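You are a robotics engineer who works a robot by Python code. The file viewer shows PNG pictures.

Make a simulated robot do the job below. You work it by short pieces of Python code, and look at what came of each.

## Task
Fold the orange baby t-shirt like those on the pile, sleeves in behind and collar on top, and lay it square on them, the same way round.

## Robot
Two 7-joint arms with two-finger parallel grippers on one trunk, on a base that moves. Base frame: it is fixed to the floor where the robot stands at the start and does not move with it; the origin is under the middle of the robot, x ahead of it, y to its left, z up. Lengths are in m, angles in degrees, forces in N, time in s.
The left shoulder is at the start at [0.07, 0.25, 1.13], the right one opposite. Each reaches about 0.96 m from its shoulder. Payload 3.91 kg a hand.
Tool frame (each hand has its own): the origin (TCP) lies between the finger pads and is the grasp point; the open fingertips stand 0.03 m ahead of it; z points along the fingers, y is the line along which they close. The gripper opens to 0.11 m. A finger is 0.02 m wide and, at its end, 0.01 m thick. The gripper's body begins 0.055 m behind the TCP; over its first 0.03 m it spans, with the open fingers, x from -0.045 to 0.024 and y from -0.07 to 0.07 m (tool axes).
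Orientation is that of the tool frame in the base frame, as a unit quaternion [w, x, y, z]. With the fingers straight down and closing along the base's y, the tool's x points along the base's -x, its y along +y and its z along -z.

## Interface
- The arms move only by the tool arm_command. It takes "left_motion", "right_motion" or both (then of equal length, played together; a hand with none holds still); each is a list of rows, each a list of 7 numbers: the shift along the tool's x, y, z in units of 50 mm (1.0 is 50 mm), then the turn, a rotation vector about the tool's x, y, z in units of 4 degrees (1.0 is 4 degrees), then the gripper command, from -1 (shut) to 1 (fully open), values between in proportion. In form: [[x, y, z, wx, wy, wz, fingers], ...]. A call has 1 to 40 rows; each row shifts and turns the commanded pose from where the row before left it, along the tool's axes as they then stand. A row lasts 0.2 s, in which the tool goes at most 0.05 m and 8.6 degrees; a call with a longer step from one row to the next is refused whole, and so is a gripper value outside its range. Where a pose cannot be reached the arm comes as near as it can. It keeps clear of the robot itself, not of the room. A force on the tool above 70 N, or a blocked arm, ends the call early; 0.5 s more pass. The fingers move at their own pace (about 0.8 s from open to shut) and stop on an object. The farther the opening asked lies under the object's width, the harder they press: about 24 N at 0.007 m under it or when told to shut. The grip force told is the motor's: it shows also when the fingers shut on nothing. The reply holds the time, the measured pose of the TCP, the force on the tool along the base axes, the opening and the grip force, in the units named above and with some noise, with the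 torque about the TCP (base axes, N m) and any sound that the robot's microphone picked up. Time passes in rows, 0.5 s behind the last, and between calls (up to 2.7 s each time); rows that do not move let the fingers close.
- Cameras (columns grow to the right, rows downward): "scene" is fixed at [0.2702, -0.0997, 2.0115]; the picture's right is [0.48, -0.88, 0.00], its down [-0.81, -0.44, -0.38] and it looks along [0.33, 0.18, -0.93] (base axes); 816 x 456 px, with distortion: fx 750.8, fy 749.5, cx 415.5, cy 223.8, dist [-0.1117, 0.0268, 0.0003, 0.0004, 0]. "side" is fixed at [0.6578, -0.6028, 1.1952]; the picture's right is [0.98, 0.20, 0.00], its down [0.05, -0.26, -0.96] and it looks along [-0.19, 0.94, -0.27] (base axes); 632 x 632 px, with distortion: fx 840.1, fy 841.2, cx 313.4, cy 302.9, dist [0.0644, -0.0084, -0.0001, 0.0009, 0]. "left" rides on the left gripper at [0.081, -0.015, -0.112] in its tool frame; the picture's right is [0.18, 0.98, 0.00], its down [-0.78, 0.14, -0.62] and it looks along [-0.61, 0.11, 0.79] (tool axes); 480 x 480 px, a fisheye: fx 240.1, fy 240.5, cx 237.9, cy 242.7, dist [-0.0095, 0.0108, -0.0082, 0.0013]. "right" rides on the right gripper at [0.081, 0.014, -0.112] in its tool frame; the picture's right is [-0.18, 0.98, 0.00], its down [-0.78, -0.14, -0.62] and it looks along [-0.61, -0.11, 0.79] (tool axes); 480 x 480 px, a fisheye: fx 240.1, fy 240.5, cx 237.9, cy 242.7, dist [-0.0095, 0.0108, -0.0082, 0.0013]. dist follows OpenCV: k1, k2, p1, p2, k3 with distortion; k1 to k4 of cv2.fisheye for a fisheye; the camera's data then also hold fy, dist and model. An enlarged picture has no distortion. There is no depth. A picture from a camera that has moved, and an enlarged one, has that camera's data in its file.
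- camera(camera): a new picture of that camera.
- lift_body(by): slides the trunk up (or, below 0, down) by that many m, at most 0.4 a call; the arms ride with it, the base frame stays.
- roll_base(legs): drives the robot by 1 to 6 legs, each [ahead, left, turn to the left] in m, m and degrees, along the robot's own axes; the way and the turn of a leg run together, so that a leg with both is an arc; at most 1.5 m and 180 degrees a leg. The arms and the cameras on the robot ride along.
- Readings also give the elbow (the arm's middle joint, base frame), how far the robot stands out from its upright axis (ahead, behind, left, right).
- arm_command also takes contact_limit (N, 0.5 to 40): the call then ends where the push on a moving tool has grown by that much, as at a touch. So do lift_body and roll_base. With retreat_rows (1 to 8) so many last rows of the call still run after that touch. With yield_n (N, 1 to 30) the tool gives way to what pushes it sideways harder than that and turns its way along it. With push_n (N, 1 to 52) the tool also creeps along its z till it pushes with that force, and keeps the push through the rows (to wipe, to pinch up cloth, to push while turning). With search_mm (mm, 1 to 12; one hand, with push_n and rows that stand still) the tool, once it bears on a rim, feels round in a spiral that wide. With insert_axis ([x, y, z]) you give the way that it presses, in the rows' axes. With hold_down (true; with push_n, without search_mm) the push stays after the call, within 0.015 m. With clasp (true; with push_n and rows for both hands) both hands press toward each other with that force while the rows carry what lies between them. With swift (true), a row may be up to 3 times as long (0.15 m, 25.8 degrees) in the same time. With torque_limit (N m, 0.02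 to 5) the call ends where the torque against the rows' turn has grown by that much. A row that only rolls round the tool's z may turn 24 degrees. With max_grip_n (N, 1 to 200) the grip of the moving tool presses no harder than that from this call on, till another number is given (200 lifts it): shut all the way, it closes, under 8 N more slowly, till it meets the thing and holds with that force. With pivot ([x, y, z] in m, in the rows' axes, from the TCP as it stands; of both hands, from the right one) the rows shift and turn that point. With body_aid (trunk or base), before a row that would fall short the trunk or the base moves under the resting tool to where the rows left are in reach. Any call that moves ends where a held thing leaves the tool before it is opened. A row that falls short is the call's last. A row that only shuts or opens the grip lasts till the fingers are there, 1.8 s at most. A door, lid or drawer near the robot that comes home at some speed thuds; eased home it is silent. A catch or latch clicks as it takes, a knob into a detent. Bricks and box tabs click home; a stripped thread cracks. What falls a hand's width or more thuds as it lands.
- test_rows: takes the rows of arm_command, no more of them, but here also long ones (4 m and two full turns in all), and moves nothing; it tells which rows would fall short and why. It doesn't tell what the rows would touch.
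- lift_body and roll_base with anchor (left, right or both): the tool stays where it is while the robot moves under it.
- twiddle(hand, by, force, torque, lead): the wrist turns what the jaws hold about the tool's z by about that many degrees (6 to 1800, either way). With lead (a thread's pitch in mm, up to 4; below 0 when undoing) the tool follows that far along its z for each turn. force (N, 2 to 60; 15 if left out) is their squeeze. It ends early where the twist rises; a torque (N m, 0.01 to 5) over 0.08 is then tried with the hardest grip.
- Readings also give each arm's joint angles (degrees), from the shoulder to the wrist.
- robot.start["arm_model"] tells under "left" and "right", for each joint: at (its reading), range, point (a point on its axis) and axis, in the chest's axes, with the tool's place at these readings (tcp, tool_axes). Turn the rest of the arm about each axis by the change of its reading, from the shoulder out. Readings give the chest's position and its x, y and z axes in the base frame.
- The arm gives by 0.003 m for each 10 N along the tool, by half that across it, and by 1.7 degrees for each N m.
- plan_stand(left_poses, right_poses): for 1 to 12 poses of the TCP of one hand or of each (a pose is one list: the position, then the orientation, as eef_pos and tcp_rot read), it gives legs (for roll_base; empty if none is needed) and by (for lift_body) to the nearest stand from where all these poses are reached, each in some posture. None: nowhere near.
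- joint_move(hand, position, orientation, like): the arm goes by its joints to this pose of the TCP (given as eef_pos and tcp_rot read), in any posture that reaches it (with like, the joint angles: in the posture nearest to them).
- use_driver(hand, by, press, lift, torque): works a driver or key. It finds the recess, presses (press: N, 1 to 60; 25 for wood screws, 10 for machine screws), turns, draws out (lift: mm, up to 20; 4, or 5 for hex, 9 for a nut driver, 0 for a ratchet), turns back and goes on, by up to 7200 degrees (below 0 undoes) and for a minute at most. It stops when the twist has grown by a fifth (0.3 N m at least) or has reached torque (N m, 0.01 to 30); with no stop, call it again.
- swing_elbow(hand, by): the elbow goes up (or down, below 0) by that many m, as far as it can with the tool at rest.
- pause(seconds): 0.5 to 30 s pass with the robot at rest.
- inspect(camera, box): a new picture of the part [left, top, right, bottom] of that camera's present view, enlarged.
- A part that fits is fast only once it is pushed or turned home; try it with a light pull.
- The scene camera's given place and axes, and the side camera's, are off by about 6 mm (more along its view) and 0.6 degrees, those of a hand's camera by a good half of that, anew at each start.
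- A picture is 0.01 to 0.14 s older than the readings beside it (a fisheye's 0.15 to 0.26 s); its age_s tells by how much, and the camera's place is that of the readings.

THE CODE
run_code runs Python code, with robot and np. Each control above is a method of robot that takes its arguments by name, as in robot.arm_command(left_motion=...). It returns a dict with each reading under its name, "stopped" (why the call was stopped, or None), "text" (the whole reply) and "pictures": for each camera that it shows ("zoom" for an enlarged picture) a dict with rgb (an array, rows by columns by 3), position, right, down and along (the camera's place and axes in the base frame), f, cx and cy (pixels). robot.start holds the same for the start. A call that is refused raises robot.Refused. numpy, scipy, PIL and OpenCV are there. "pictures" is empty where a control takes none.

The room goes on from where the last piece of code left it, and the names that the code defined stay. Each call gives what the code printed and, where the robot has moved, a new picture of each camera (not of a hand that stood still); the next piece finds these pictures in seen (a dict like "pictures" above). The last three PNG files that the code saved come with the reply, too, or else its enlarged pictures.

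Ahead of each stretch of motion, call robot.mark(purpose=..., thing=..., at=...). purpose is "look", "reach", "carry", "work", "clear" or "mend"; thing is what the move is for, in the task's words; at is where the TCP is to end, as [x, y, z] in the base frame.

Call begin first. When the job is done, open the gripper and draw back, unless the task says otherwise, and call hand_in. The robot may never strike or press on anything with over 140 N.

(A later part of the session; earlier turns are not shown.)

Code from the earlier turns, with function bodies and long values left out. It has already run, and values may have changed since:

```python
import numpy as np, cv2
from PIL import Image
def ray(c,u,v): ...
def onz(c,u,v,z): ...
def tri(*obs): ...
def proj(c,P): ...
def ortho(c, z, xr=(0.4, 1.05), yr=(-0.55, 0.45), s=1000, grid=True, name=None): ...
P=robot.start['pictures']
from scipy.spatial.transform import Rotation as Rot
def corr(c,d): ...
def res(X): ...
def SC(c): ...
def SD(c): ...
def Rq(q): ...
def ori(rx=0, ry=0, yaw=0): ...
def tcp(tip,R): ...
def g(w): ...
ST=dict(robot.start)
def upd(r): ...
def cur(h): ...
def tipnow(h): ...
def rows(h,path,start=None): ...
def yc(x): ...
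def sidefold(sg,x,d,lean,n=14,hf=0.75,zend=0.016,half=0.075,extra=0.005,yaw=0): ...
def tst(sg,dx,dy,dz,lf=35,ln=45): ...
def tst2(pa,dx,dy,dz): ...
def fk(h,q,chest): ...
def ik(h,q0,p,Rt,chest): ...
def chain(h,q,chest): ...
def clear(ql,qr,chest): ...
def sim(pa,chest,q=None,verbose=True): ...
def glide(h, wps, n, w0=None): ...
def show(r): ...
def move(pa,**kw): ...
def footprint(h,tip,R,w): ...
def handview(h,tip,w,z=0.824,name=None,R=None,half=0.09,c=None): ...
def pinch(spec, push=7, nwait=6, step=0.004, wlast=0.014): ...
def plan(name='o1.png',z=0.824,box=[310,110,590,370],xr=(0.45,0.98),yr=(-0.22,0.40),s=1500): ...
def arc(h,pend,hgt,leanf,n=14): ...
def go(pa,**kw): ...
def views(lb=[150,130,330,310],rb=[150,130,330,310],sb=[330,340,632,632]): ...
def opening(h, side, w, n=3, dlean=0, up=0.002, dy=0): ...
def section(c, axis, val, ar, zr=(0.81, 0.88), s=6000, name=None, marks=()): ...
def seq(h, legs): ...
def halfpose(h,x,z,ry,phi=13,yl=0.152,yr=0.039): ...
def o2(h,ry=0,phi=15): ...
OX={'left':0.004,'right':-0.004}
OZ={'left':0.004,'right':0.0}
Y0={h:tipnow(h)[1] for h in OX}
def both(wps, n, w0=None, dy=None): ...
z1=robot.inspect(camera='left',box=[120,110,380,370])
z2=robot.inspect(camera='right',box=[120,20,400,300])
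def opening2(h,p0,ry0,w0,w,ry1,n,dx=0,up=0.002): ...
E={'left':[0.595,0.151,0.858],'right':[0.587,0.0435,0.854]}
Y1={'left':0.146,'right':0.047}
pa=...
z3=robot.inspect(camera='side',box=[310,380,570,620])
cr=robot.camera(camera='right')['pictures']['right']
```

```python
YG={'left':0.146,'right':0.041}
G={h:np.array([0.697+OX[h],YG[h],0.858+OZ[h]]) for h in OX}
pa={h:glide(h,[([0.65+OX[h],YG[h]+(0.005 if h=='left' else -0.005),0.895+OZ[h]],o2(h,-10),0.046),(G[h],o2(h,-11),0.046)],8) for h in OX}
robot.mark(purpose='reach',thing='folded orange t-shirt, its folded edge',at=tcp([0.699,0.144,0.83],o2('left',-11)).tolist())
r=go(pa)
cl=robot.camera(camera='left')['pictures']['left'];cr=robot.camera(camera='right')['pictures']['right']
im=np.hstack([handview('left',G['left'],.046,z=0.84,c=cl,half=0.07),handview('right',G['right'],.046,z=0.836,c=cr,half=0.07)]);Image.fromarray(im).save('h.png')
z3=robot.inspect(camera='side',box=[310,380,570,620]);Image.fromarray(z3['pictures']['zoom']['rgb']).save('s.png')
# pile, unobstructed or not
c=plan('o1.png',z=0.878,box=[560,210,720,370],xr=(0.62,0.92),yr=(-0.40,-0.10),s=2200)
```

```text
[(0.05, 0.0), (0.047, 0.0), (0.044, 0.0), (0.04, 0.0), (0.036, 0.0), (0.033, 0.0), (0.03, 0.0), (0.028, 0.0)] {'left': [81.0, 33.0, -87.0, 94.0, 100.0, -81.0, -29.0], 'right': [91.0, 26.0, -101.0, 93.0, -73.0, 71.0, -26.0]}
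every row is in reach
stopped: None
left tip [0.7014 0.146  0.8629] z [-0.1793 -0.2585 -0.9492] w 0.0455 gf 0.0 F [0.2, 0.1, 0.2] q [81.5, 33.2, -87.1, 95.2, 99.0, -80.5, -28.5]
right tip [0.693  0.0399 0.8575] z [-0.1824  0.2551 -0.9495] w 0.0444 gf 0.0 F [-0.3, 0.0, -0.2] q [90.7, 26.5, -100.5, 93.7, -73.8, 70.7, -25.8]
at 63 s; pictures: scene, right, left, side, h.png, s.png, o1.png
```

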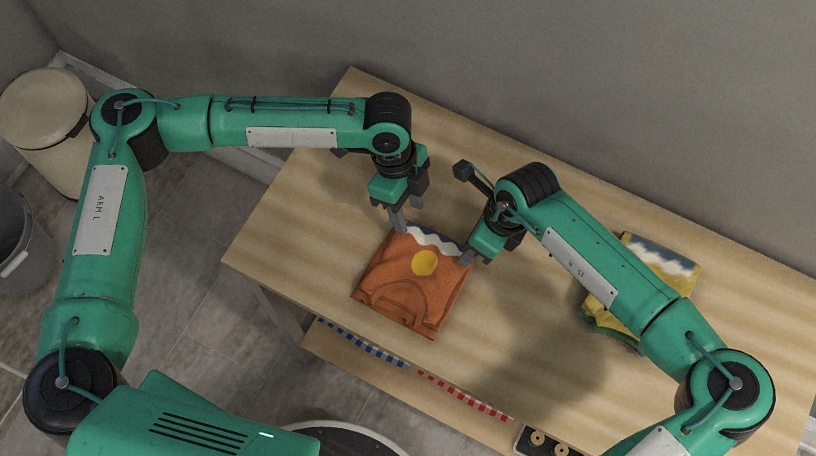

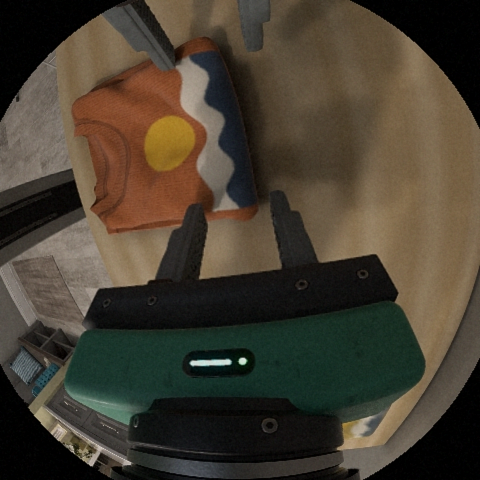

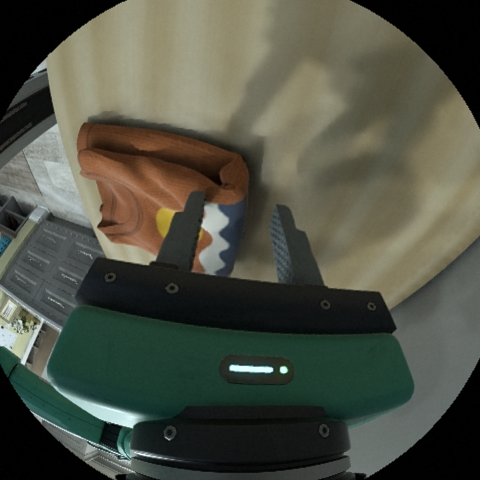

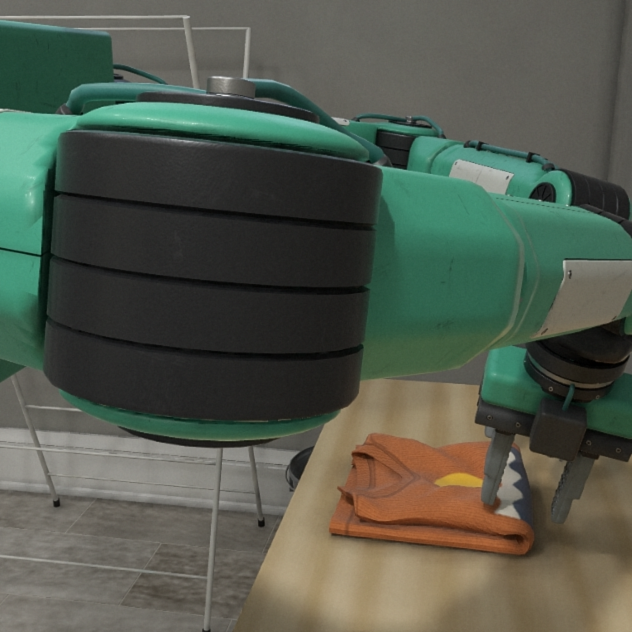

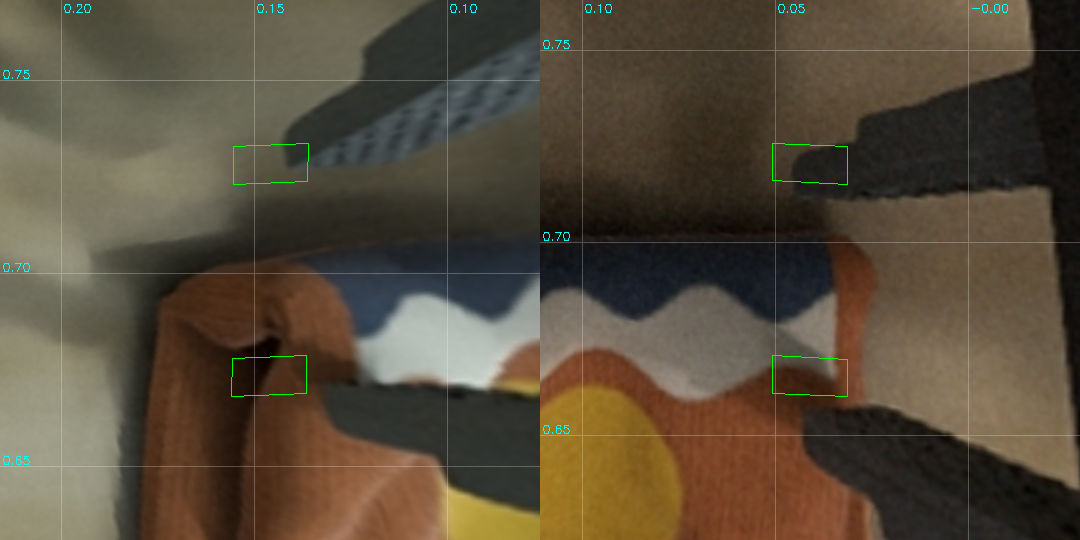

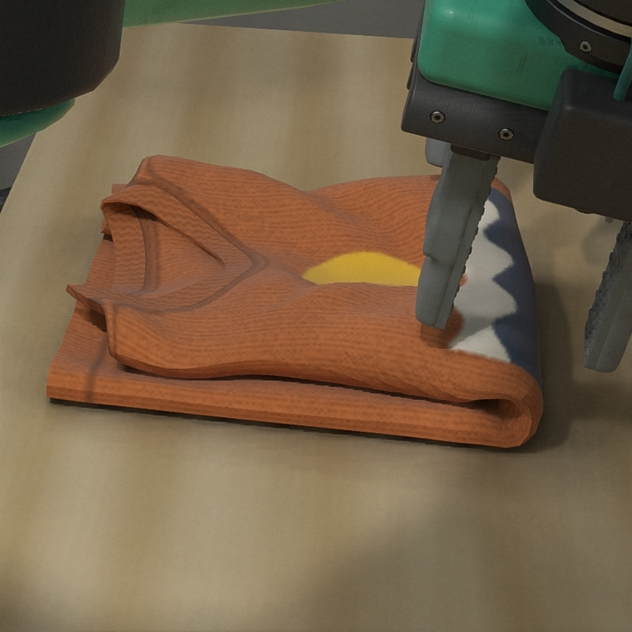

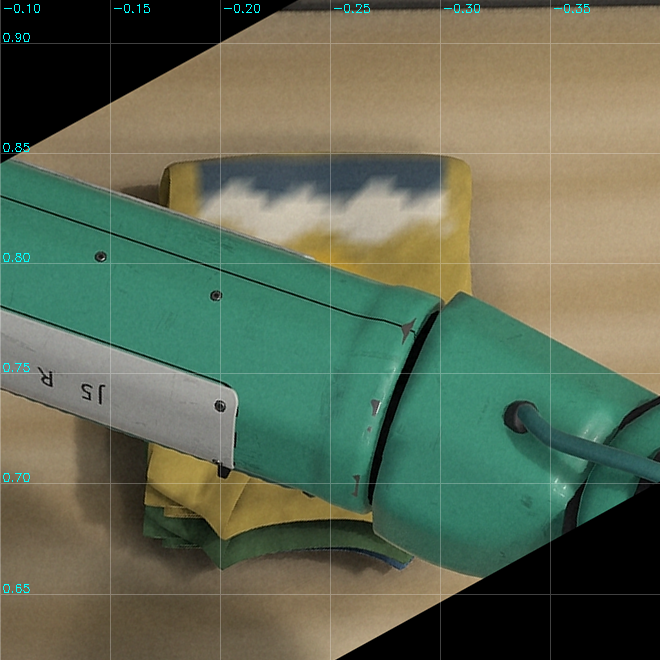

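```python
D={'left':[0.700,0.144,0.838],'right':[0.694,0.042,0.834]}
move({h:glide(h,[(D[h],o2(h,-11),0.046)],3,0.046) for h in D})
pa={}
for h in D:
    p0=tipnow(h);R=cur(h)[1];near=p0-R.apply([0,0.0225,0]);out=[(p0,R,0.046)]*6
    ws=[0.042,0.038,0.034,0.030,0.026,0.022,0.014,0.014,0.014];ls=[1,2.2,3.5,5,6.6,8.3,10,10,10]
    for i,(w,l) in enumerate(zip(ws,ls)):
        Ri=Rot.from_euler('y',l,degrees=True)*R
        out.append((near+Ri.apply([0,w/2,0]),Ri,w if i<6 else 0))
    pa[h]=out
r=move(pa,push_n=8)
z1=robot.inspect(camera='left',box=[140,120,320,300]);z2=robot.inspect(camera='right',box=[90,20,320,260])
Image.fromarray(np.hstack([z1['pictures']['zoom']['rgb'],z2['pictures']['zoom']['rgb']])).save('h2.png')
z3=robot.inspect(camera='side',box=[310,380,570,620]);Image.fromarray(z3['pictures']['zoom']['rgb']).save('s.png')
c=plan(z=0.84,box=[330,190,510,360],xr=(0.48,0.76),yr=(-0.04,0.24),s=2500)
```

```text
stopped: None
left tip [0.7003 0.1437 0.838 ] z [-0.1859 -0.2542 -0.9491] w 0.0455 gf 0.1 F [0.3, 0.1, 0.4] q [79.5, 32.6, -87.8, 94.3, 97.5, -79.4, -28.4]
right tip [0.6935 0.0422 0.834 ] z [-0.1824  0.2551 -0.9495] w 0.0444 gf 0.2 F [-0.1, 0.3, 0.5] q [88.8, 25.9, -101.3, 92.7, -75.3, 69.2, -26.2]
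stopped: None
left tip [0.6824 0.1407 0.8318] z [-0.3446 -0.262  -0.9014] w 0.0084 gf 10.8 F [1.5, 0.9, 6.3] q [77.4, 30.8, -86.8, 89.8, 104.7, -84.2, -29.7]
right tip [0.6766 0.0453 0.8287] z [-0.3504  0.2636 -0.8988] w 0.011 gf 21.7 F [0.8, -0.1, 7.0] q [85.9, 24.3, -99.6, 87.7, -67.1, 75.0, -29.4]
at 68 s; pictures: scene, right, left, side, h2.png, s.png, o1.png
```

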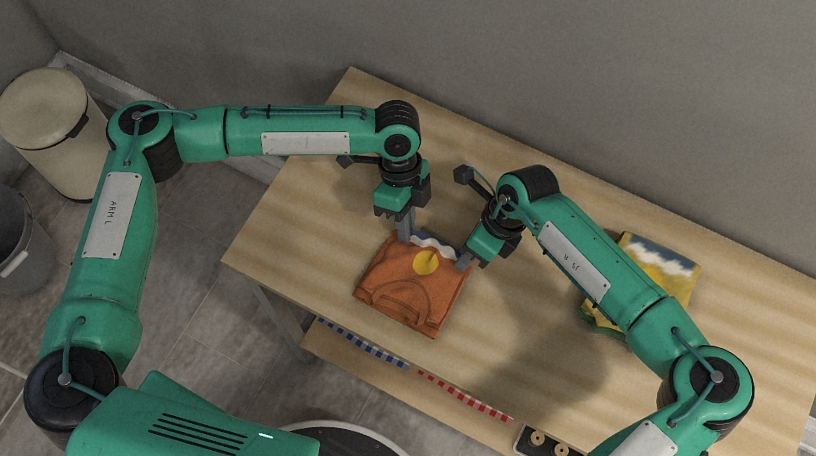

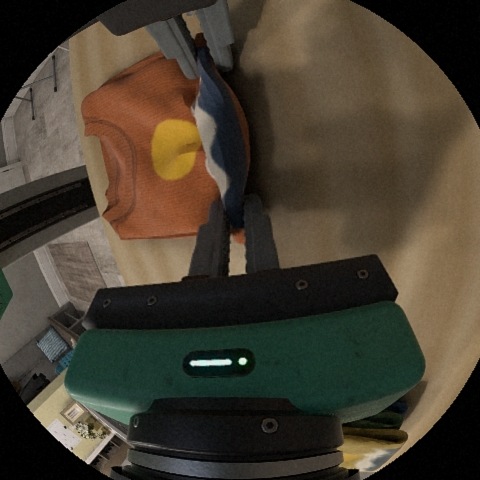

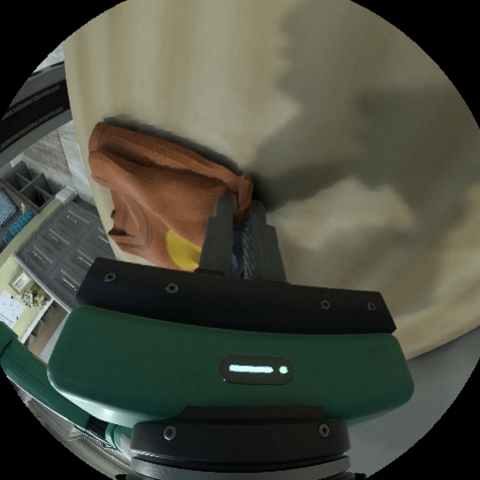

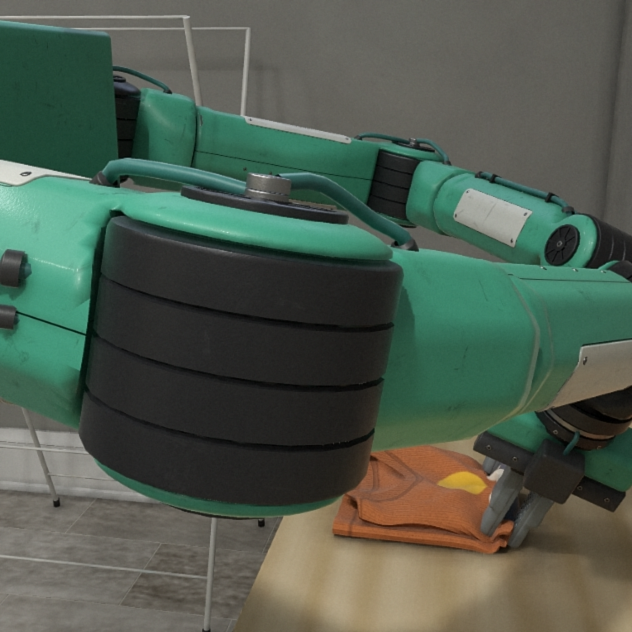

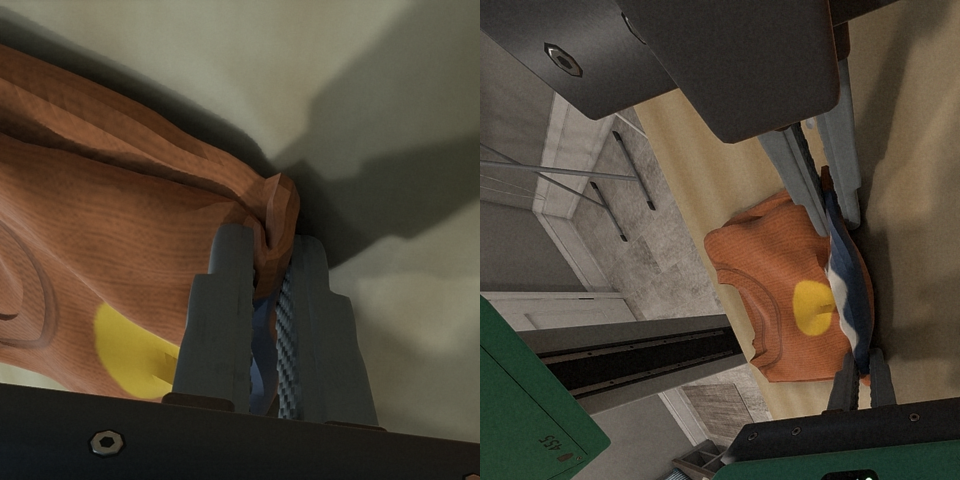

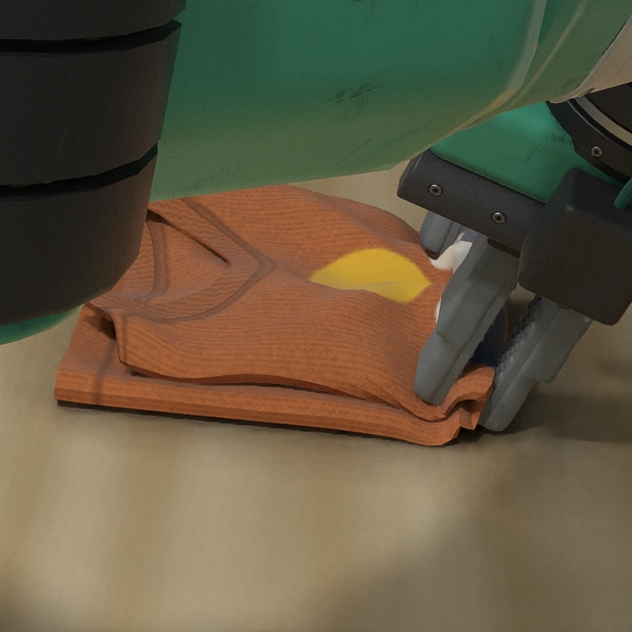

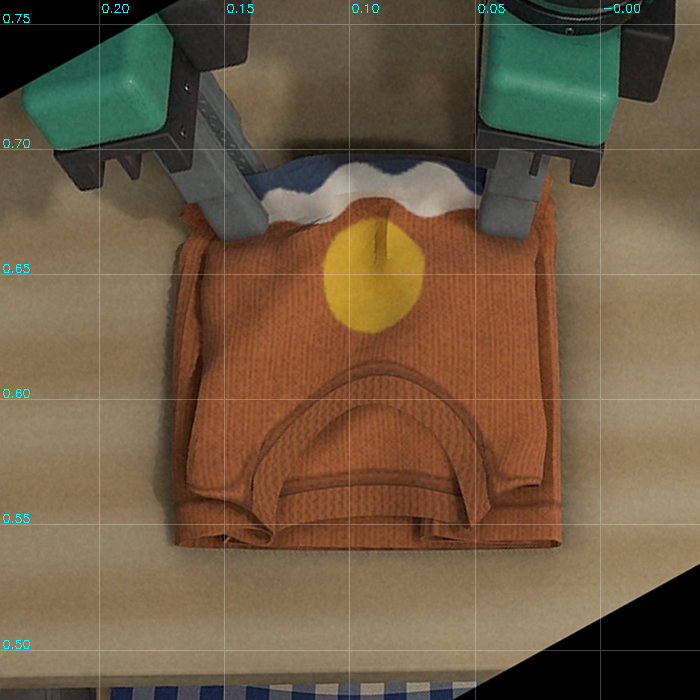

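```python
Y0={h:tipnow(h)[1] for h in OX};X0={h:tipnow(h)[0]-0.679 for h in OX};print(Y0,X0)
OX=X0;OZ={'left':0.003,'right':0.0}
pa=both([(0.668,0,0.88,-21,0),(0.655,0,0.95,-21,0),(0.68,0,1.045,-18,0)],16,0)
robot.mark(purpose='carry',thing='folded orange t-shirt, onto the pile',at=tcp([0.819,-0.194,0.90],o2('left',-8)).tolist())
r=go(pa)
z1=robot.inspect(camera='left',box=[100,80,340,320]);z2=robot.inspect(camera='right',box=[90,20,340,270])
Image.fromarray(np.hstack([z1['pictures']['zoom']['rgb'],z2['pictures']['zoom']['rgb']])).save('h2.png')
z3=robot.inspect(camera='side',box=[380,230,632,520]);zh=SD(z3['pictures']['zoom']);Image.fromarray(zh['rgb']).save('s.png')
c=plan(z=0.95,box=[330,130,560,340],xr=(0.55,0.80),yr=(-0.04,0.24),s=2500)
```

```text
{'left': np.float64(0.14073952878716778), 'right': np.float64(0.04530675875136034)} {'left': np.float64(0.003360933680600975), 'right': np.float64(-0.002411285904586169)}
[(0.019, 0.0), (0.019, 0.0), (0.019, 0.0), (0.019, 0.0), (0.018, 0.0), (0.018, 0.0), (0.018, 0.0), (0.018, 0.0), (0.018, 0.0), (0.018, 0.0), (0.018, 0.0), (0.018, 0.0), (0.018, 0.0), (0.018, 0.0), (0.018, 0.0), (0.019, 0.0)] {'left': [94.0, 30.0, -78.0, 90.0, 117.0, -98.0, -22.0], 'right': [102.0, 25.0, -91.0, 89.0, -56.0, 88.0, -23.0]}
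every row is in reach
stopped: None
left tip [0.6842 0.14   1.0455] z [-0.3092 -0.2541 -0.9164] w 0.0081 gf 10.6 F [-0.2, 0.1, -0.4] q [94.1, 30.1, -77.7, 90.6, 117.0, -98.6, -21.6]
right tip [0.677  0.046  1.0419] z [-0.2993  0.2534 -0.9199] w 0.0101 gf 20.3 F [0.0, 0.0, -0.3] q [102.8, 25.2, -90.3, 89.6, -56.4, 88.8, -22.0]
at 72 s; pictures: scene, right, left, side, h2.png, s.png, o1.png
```

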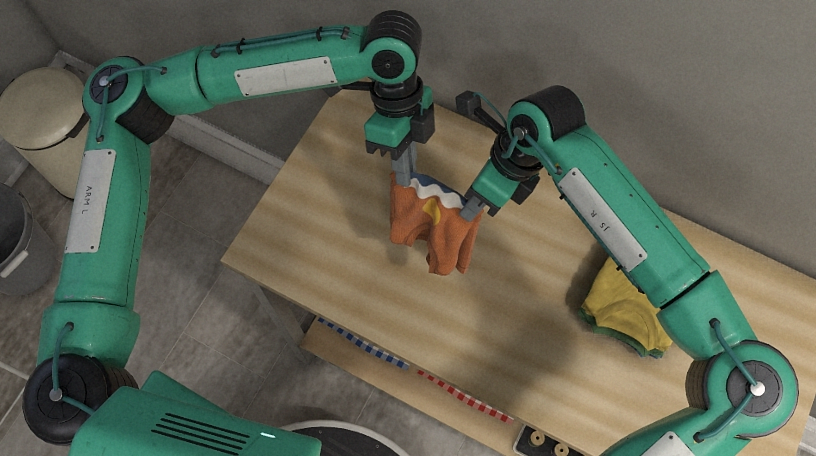

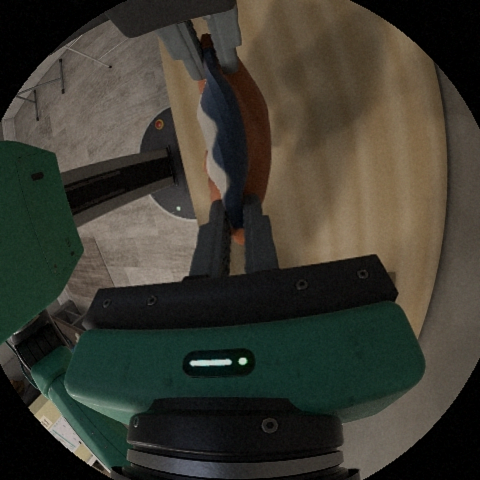

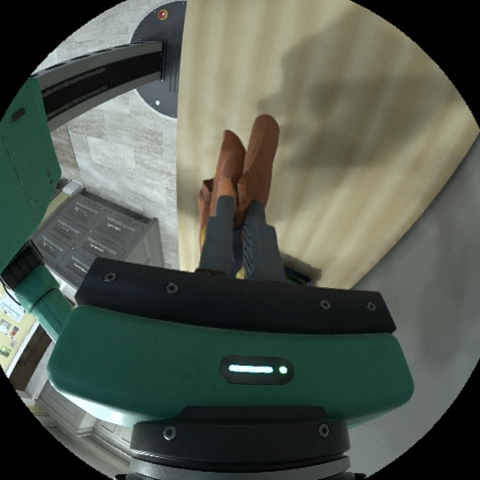

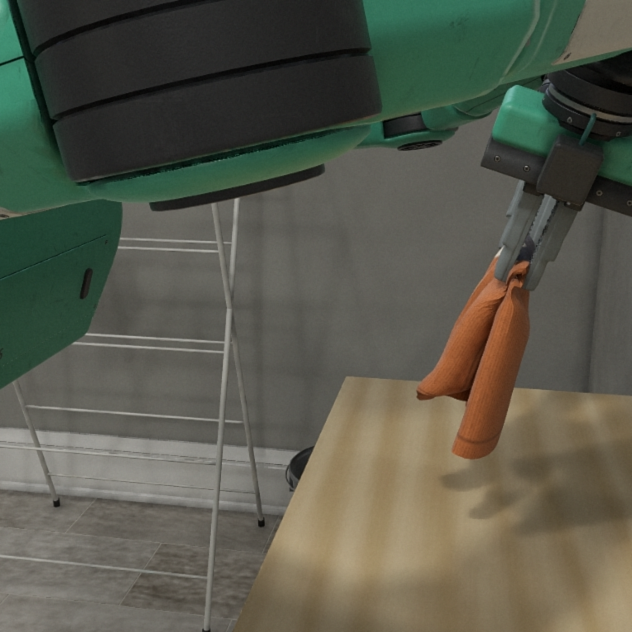

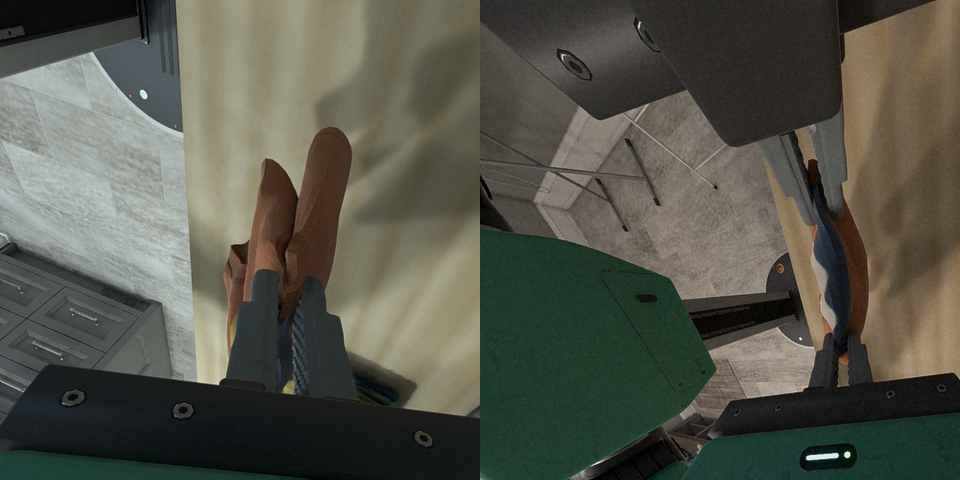

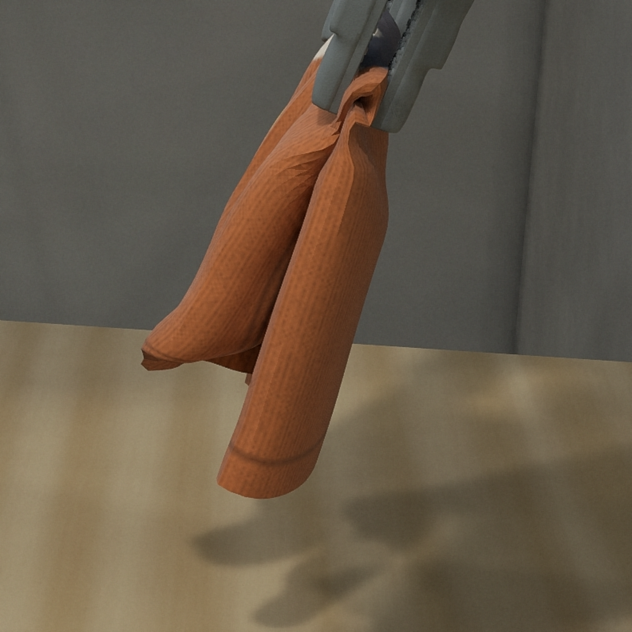

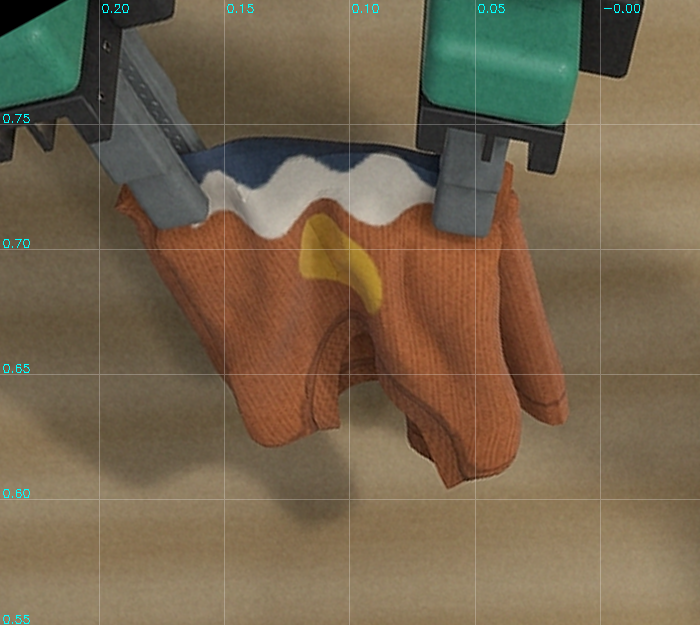

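```python
def ony(c,u,v,y):
    o,d=ray(c,u,v);return o+d*(y-o[1])/d[1]
print('hem',ony(zh,250,497,0.018),ony(zh,218,482,0.02),ony(zh,312,478,0.025),'collar',ony(zh,143,360,0.055),'jaw',ony(zh,355,120,0.035))
print('hem tri',tri((zh,250,497),(SC(seen['scene']),464,274)))
print('cabinet foot',onz(seen['left'],161,262,0),onz(seen['left'],100,265,0))
def lay(dyb,DY):
    pa={h:[([x+OX[h],Y0[h]+DY,z+OZ[h]],o2(h,ry),0) for x,z,ry in[(0.715,1.04,-18),(0.76,1.0,-18),(0.80,0.94,-14),(0.817,0.90,-9)]] for h in OX}
    sim(pa,np.array(ST['chest position'])+[0,dyb,0]);print(tst2(pa,0,dyb,0))
    for h in pa: print([np.round(np.array(t)-0.22*R.apply([0,0,1]),3).tolist() for t,R,_ in pa[h]])
for d in(-0.2,-0.335): lay(d,-0.3345)
```

```text
hem [0.6511 0.018  0.9035] [0.6394 0.02   0.9073] [0.6726 0.025  0.9098] collar [0.6083 0.055  0.9383] jaw [0.6798 0.035  1.0406]
hem tri (array([0.6471, 0.0199, 0.9009]), [0.0042, 0.0042])
cabinet foot [-0.2642 -2.1424  0.    ] [-1.7603 -3.4156  0.    ]
[(0.019, 0.0), (0.019, 0.0), (0.019, 0.0), (0.019, 0.0)] {'left': [87.0, 5.0, -87.0, 56.0, 102.0, -85.0, -39.0], 'right': [91.0, 31.0, -96.0, 72.0, -70.0, 83.0, -50.0]}
every row is in reach
[[0.784, -0.137, 1.245], [0.829, -0.137, 1.205], [0.855, -0.137, 1.149], [0.854, -0.137, 1.113]]
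[[0.778, -0.346, 1.242], [0.823, -0.346, 1.202], [0.849, -0.346, 1.146], [0.848, -0.346, 1.11]]
[(0.019, 0.0), (0.019, 0.0), (0.019, 0.0), (0.019, 0.0)] {'left': [85.0, 22.0, -84.0, 68.0, 102.0, -87.0, -43.0], 'right': [92.0, 17.0, -97.0, 66.0, -69.0, 80.0, -42.0]}
every row is in reach
[[0.784, -0.137, 1.245], [0.829, -0.137, 1.205], [0.855, -0.137, 1.149], [0.854, -0.137, 1.113]]
[[0.778, -0.346, 1.242], [0.823, -0.346, 1.202], [0.849, -0.346, 1.146], [0.848, -0.346, 1.11]]
at 73 s; pictures: scene, side
```

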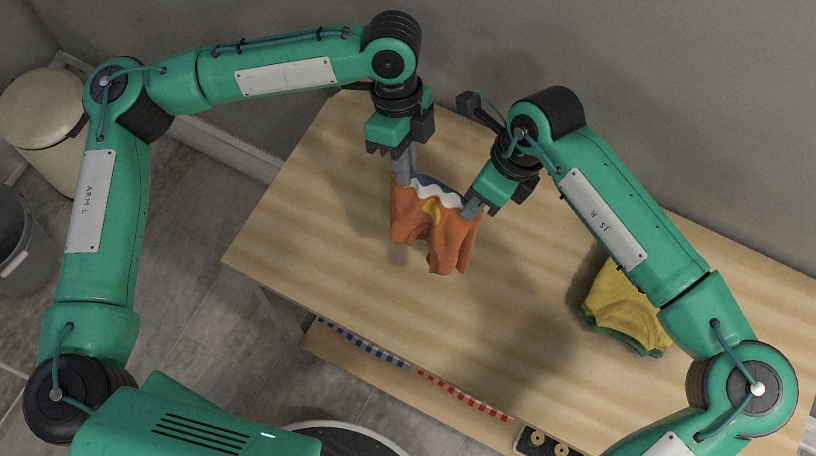

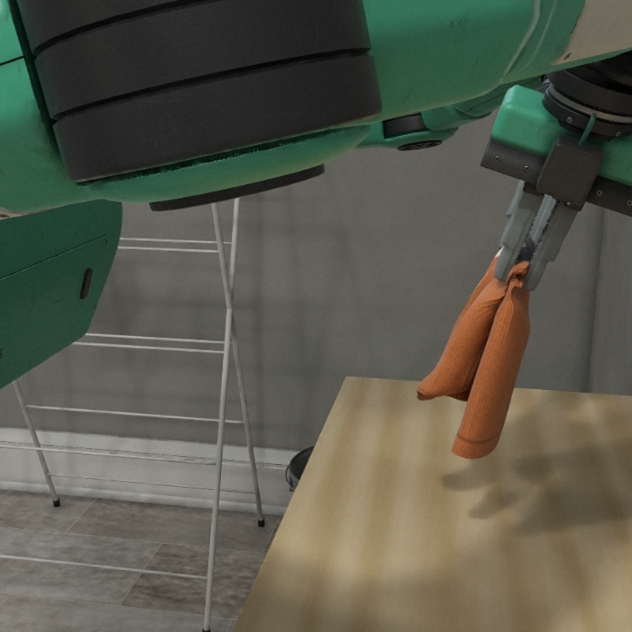

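```python
r=show(robot.roll_base(legs=[[0.0,-0.3345,0]]));print(ST['robot x, y, heading'])
zq=SC(robot.inspect(camera='scene',box=[520,190,760,400])['pictures']['zoom']);Image.fromarray(zq['rgb']).save('a.png')
for h in OX:
    for f in footprint(h,tipnow(h),cur(h)[1],ST[h+'_width']): print(h,proj(zq,f).round(0).tolist())
cl=robot.camera(camera='left')['pictures']['left'];cr=robot.camera(camera='right')['pictures']['right']
Image.fromarray(np.hstack([ortho(cl,0.878,(0.60,0.92),(-0.38,-0.10),1800),ortho(cr,0.875,(0.60,0.92),(-0.38,-0.10),1800)])).save('h.png')
```

```text
stopped: None
left tip [ 0.6841 -0.1849  1.0452] z [-0.3021 -0.2556 -0.9183] w 0.0081 gf 11.0 F [0.3, 0.1, -0.3] q [94.1, 30.2, -77.7, 90.8, 116.7, -98.5, -21.6]
right tip [ 0.6769 -0.279   1.0415] z [-0.298   0.2517 -0.9208] w 0.0101 gf 20.1 F [0.2, -0.6, -0.2] q [102.8, 25.2, -90.4, 89.6, -56.4, 88.8, -22.0]
[0.1298, -0.2578, 0.0]
left [[369.0, 197.0], [338.0, 187.0], [343.0, 177.0], [373.0, 186.0]]
left [[365.0, 205.0], [335.0, 196.0], [330.0, 207.0], [361.0, 216.0]]
right [[497.0, 279.0], [472.0, 261.0], [476.0, 249.0], [501.0, 268.0]]
right [[493.0, 291.0], [468.0, 272.0], [464.0, 284.0], [490.0, 302.0]]
at 76 s; pictures: scene, right, left, side, a.png, h.png
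```

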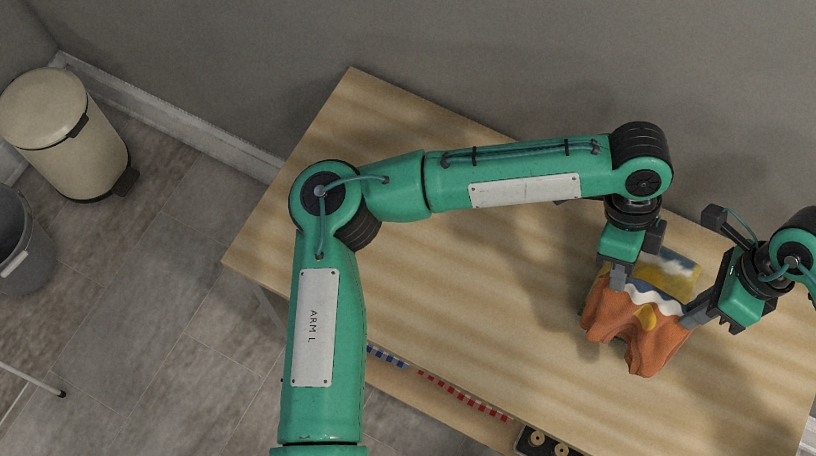

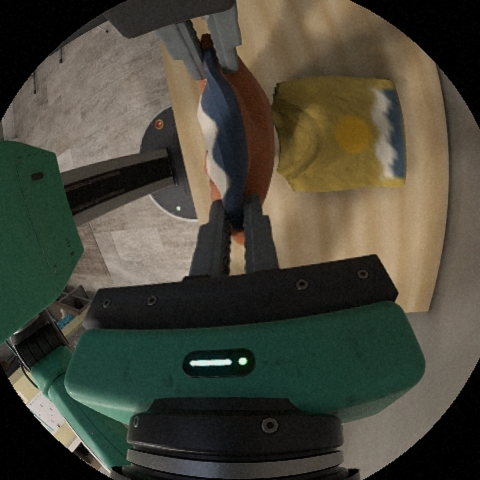

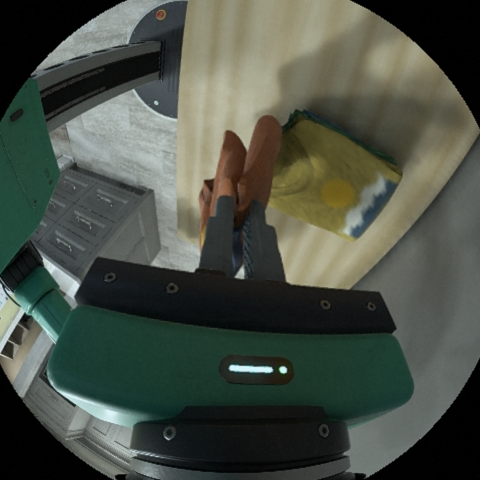

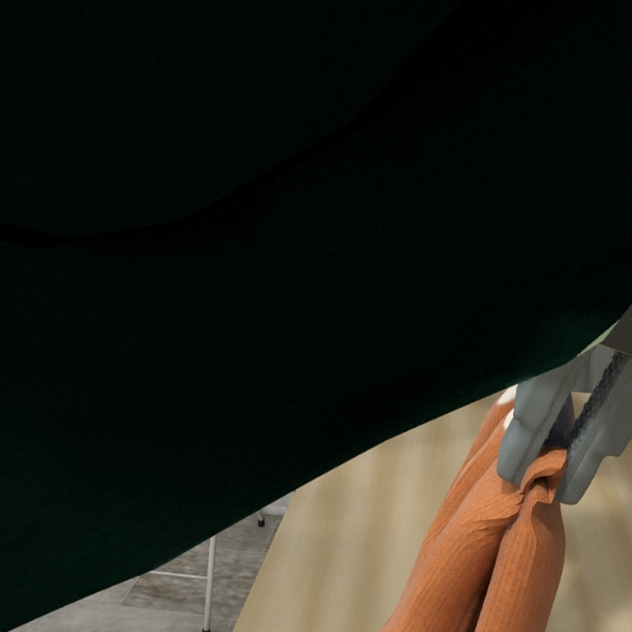

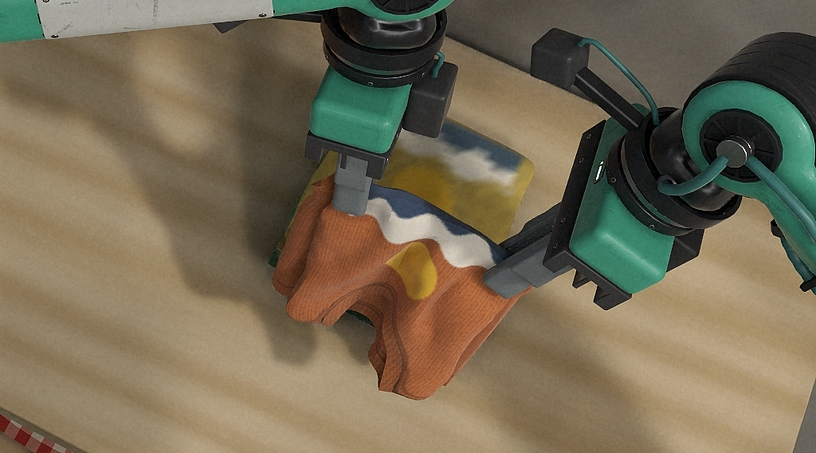

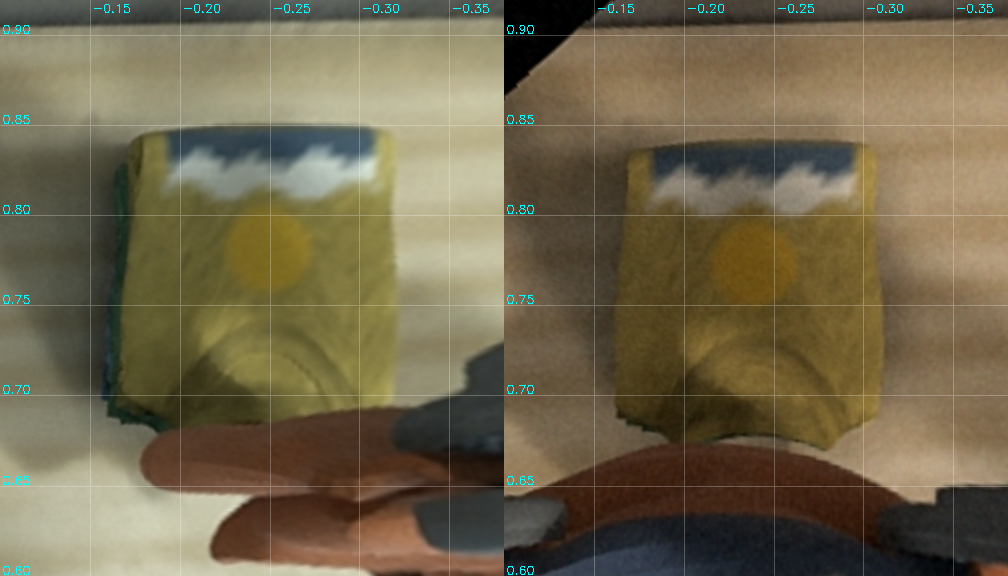

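```python
ym=(tipnow('left')[1]+tipnow('right')[1])/2;Y0={h:tipnow(h)[1] for h in OX};dY=-0.241-ym;print(dY,ST['right_elbow'])
OX={'left':0.0035,'right':-0.0035}
W1=[(0.703,dY*0.7,1.028,-27,0),(0.719,dY,1.004,-30,0),(0.751,dY,0.987,-28,0),(0.785,dY,0.957,-20,0)]
W2=[(0.807,dY,0.922,-14,0),(0.814,dY,0.899,-11,0)]
ch=np.array(ST['chest position']);q=np.array(ST['right_joint angles'],float);camp=np.array([0.6578,-0.6028,1.1952])
def dcam(q):
    pts,_,_=fk('right',q,ch);S=np.concatenate([np.linspace(pts[1],pts[3],30),np.linspace(pts[3],pts[5],30)]);d=np.linalg.norm(S-camp,axis=1);return round(d.min(),3),(S[d.argmin()]-camp).round(3),pts[3].round(3)
print(dcam(q))
for x,d,z,ry,w in W1+W2:
    R=o2('right',ry);q,e=ik('right',q,tcp([x+OX['right'],Y0['right']+d,z],R),R,ch);print(dcam(q))
print(proj(SC(seen['scene']),[[0.6578,-0.6028,z] for z in(0,0.4,0.8,1.19)]),proj(P['right'],[[0.6578,-0.6028,z] for z in(0,0.4,0.8,1.0,1.19)]))
pa=both(W1+W2,24,0);print(robot.test_rows(**{h+'_motion':rows(h,pa[h]) for h in pa})['text'])
```

```text
-0.009041508735540993 [0.5629, -0.661, 1.2098]
(np.float64(0.061), array([-0.052,  0.021,  0.025]), array([ 0.564, -0.66 ,  1.211]))
(np.float64(0.043), array([-0.036,  0.025, -0.002]), array([ 0.577, -0.64 ,  1.187]))
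(np.float64(0.046), array([-0.034,  0.024, -0.021]), array([ 0.583, -0.628,  1.171]))
(np.float64(0.053), array([-0.033,  0.029, -0.029]), array([ 0.589, -0.61 ,  1.164]))
(np.float64(0.059), array([-0.031,  0.033, -0.037]), array([ 0.591, -0.605,  1.158]))
(np.float64(0.068), array([-0.03 ,  0.034, -0.051]), array([ 0.591, -0.605,  1.146]))
(np.float64(0.076), array([-0.031,  0.032, -0.062]), array([ 0.591, -0.607,  1.137]))
[[658.3681 490.3584]
 [715.6172 479.5531]
 [807.2263 461.491 ]
 [969.6758 427.4662]] [[159.0882 169.4736]
 [130.8581 206.3052]
 [ 83.0168 280.8313]
 [ 51.7846 342.8679]
 [ 25.0367 416.1712]]
every row is in reach
at 76 s; pictures: scene, side
```

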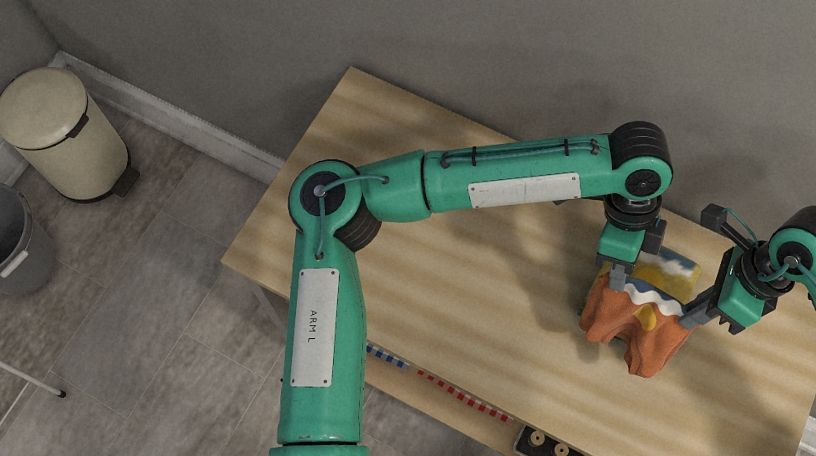

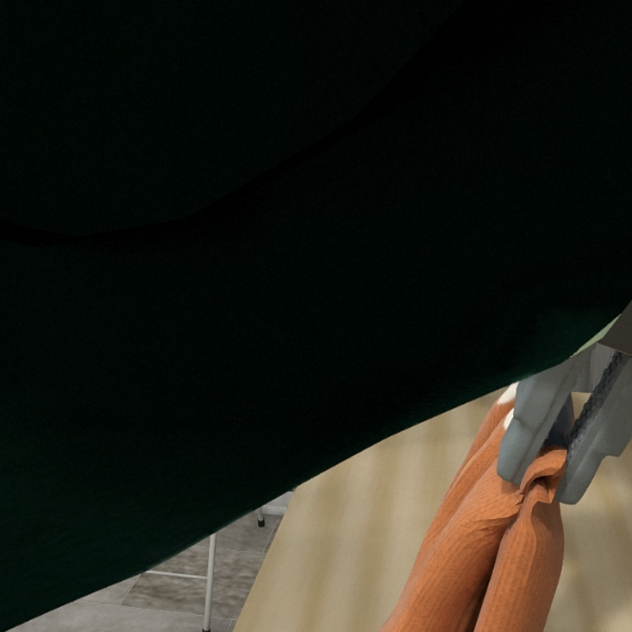

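```python
pa=both(W1,16,0)
r=go(pa)
zq=SC(robot.inspect(camera='scene',box=[550,210,730,380])['pictures']['zoom']);Image.fromarray(zq['rgb']).save('a.png')
z1=robot.inspect(camera='left',box=[70,70,350,350]);z2=robot.inspect(camera='right',box=[70,20,350,300])
Image.fromarray(np.hstack([z1['pictures']['zoom']['rgb'],z2['pictures']['zoom']['rgb']])).save('h2.png')
ortho(zq,0.88,(0.62,0.92),(-0.40,-0.10),2200,name='o1.png');
```

```text
[(0.016, 0.0), (0.016, 0.0), (0.016, 0.0), (0.017, 0.0), (0.017, 0.0), (0.017, 0.0), (0.017, 0.0), (0.017, 0.0), (0.017, 0.0), (0.017, 0.0), (0.017, 0.0), (0.017, 0.0), (0.017, 0.0), (0.017, 0.0), (0.017, 0.0), (0.017, 0.0)] {'left': [89.0, 20.0, -82.0, 65.0, 111.0, -98.0, -39.0], 'right': [95.0, 17.0, -94.0, 65.0, -60.0, 91.0, -39.0]}
every row is in reach
stopped: None
left tip [ 0.7884 -0.1966  0.9606] z [-0.334  -0.2561 -0.9071] w 0.0081 gf 9.3 F [-0.1, 0.3, 0.0] q [89.0, 20.1, -81.9, 66.1, 110.7, -98.7, -38.4]
right tip [ 0.7802 -0.2891  0.9579] z [-0.3342  0.2583 -0.9064] w 0.0101 gf 20.2 F [0.0, 0.0, -0.3] q [94.6, 17.4, -92.9, 66.1, -60.7, 91.8, -38.6]
at 81 s; pictures: scene, right, left, side, a.png, h2.png, o1.png
```

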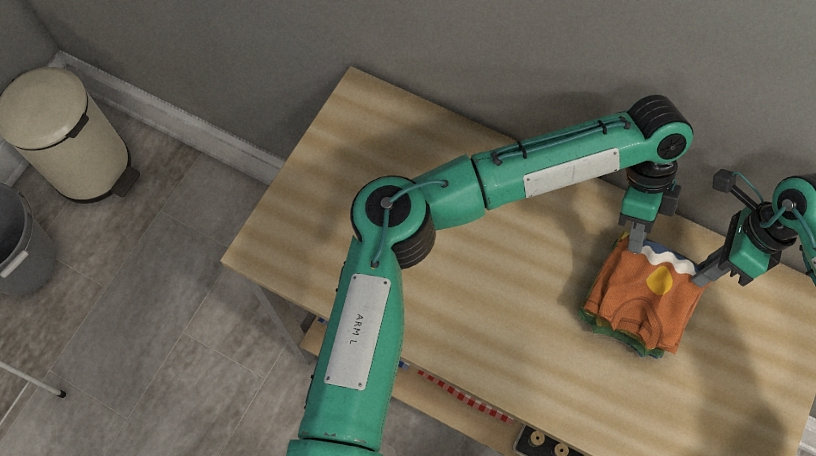

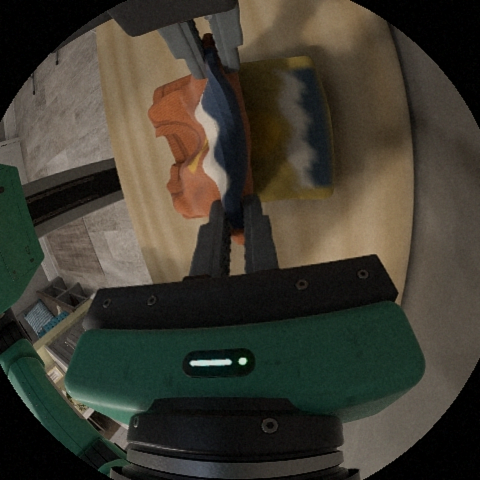

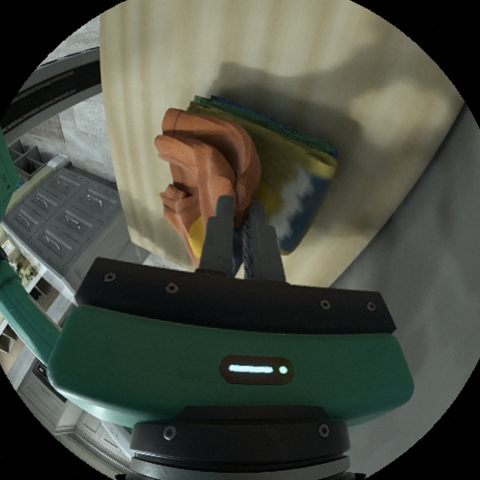

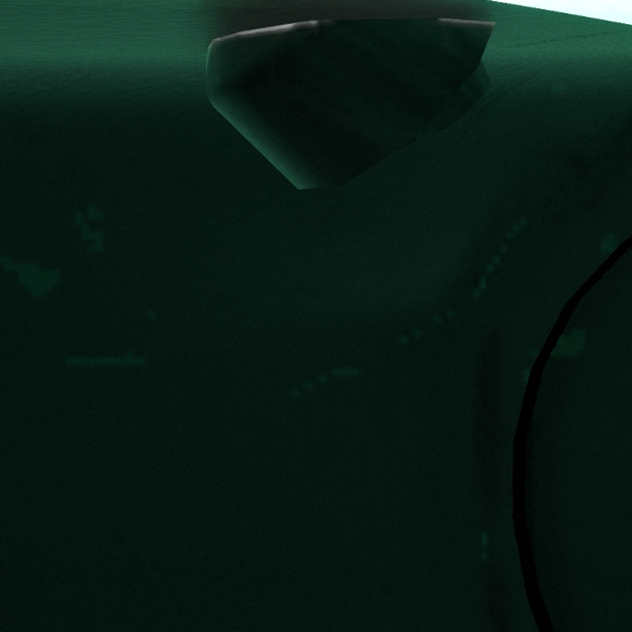

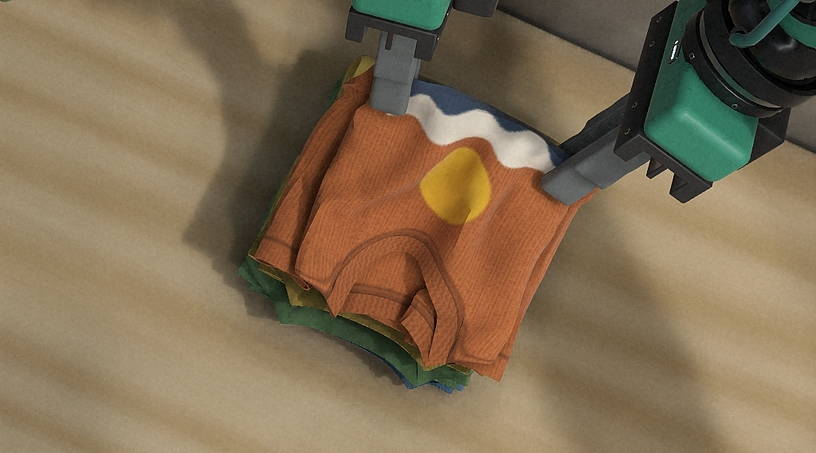

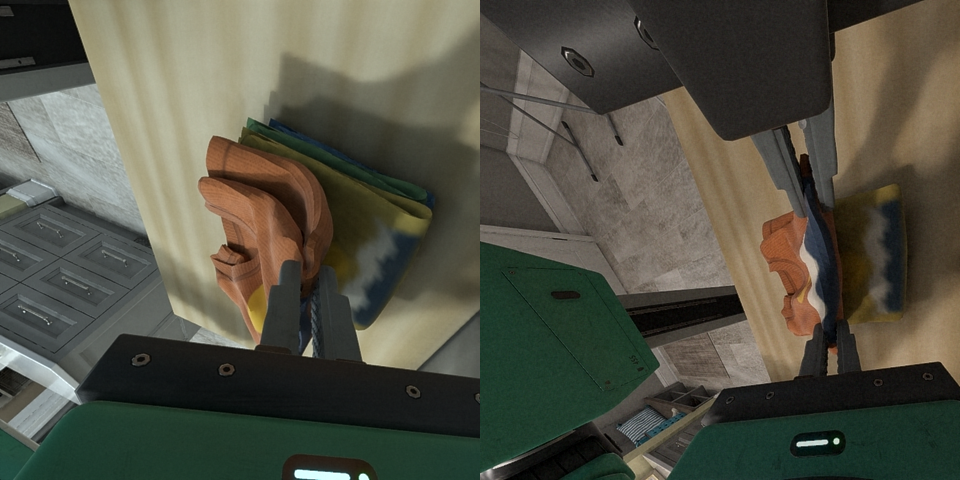

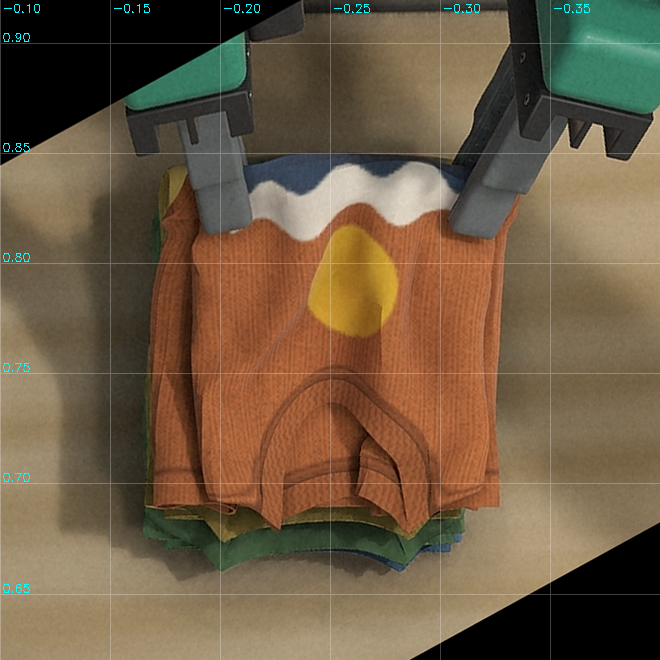

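```python
Y0={h:tipnow(h)[1] for h in OX}
pa=both([(0.805,0.004,0.925,-14,0),(0.813,0.006,0.899,-11,0)],9,0)
r=go(pa)
def look():
    global zq
    zq=SC(robot.inspect(camera='scene',box=[550,210,730,380])['pictures']['zoom']);Image.fromarray(zq['rgb']).save('a.png')
    z1=robot.inspect(camera='left',box=[70,70,350,350]);z2=robot.inspect(camera='right',box=[70,20,350,300])
    Image.fromarray(np.hstack([z1['pictures']['zoom']['rgb'],z2['pictures']['zoom']['rgb']])).save('h2.png')
    ortho(zq,0.89,(0.62,0.92),(-0.40,-0.10),2200,name='o1.png')
look()
```

```text
[(0.015, 0.0), (0.015, 0.0), (0.015, 0.0), (0.016, 0.0), (0.016, 0.0), (0.016, 0.0), (0.016, 0.0), (0.016, 0.0), (0.016, 0.0)] {'left': [85.0, 21.0, -84.0, 67.0, 103.0, -89.0, -43.0], 'right': [91.0, 17.0, -96.0, 66.0, -69.0, 82.0, -42.0]}
every row is in reach
stopped: None
left tip [ 0.8168 -0.19    0.9019] z [-0.1815 -0.261  -0.9481] w 0.0081 gf 10.7 F [0.2, -0.3, 0.1] q [85.2, 21.7, -83.4, 68.1, 102.0, -89.0, -41.9]
right tip [ 0.8102 -0.2833  0.8987] z [-0.1873  0.261  -0.947 ] w 0.0099 gf 19.9 F [-0.1, 0.1, 0.6] q [92.0, 17.1, -96.5, 66.7, -67.7, 81.0, -41.2]
at 83 s; pictures: scene, right, left, side, a.png, h2.png, o1.png
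```

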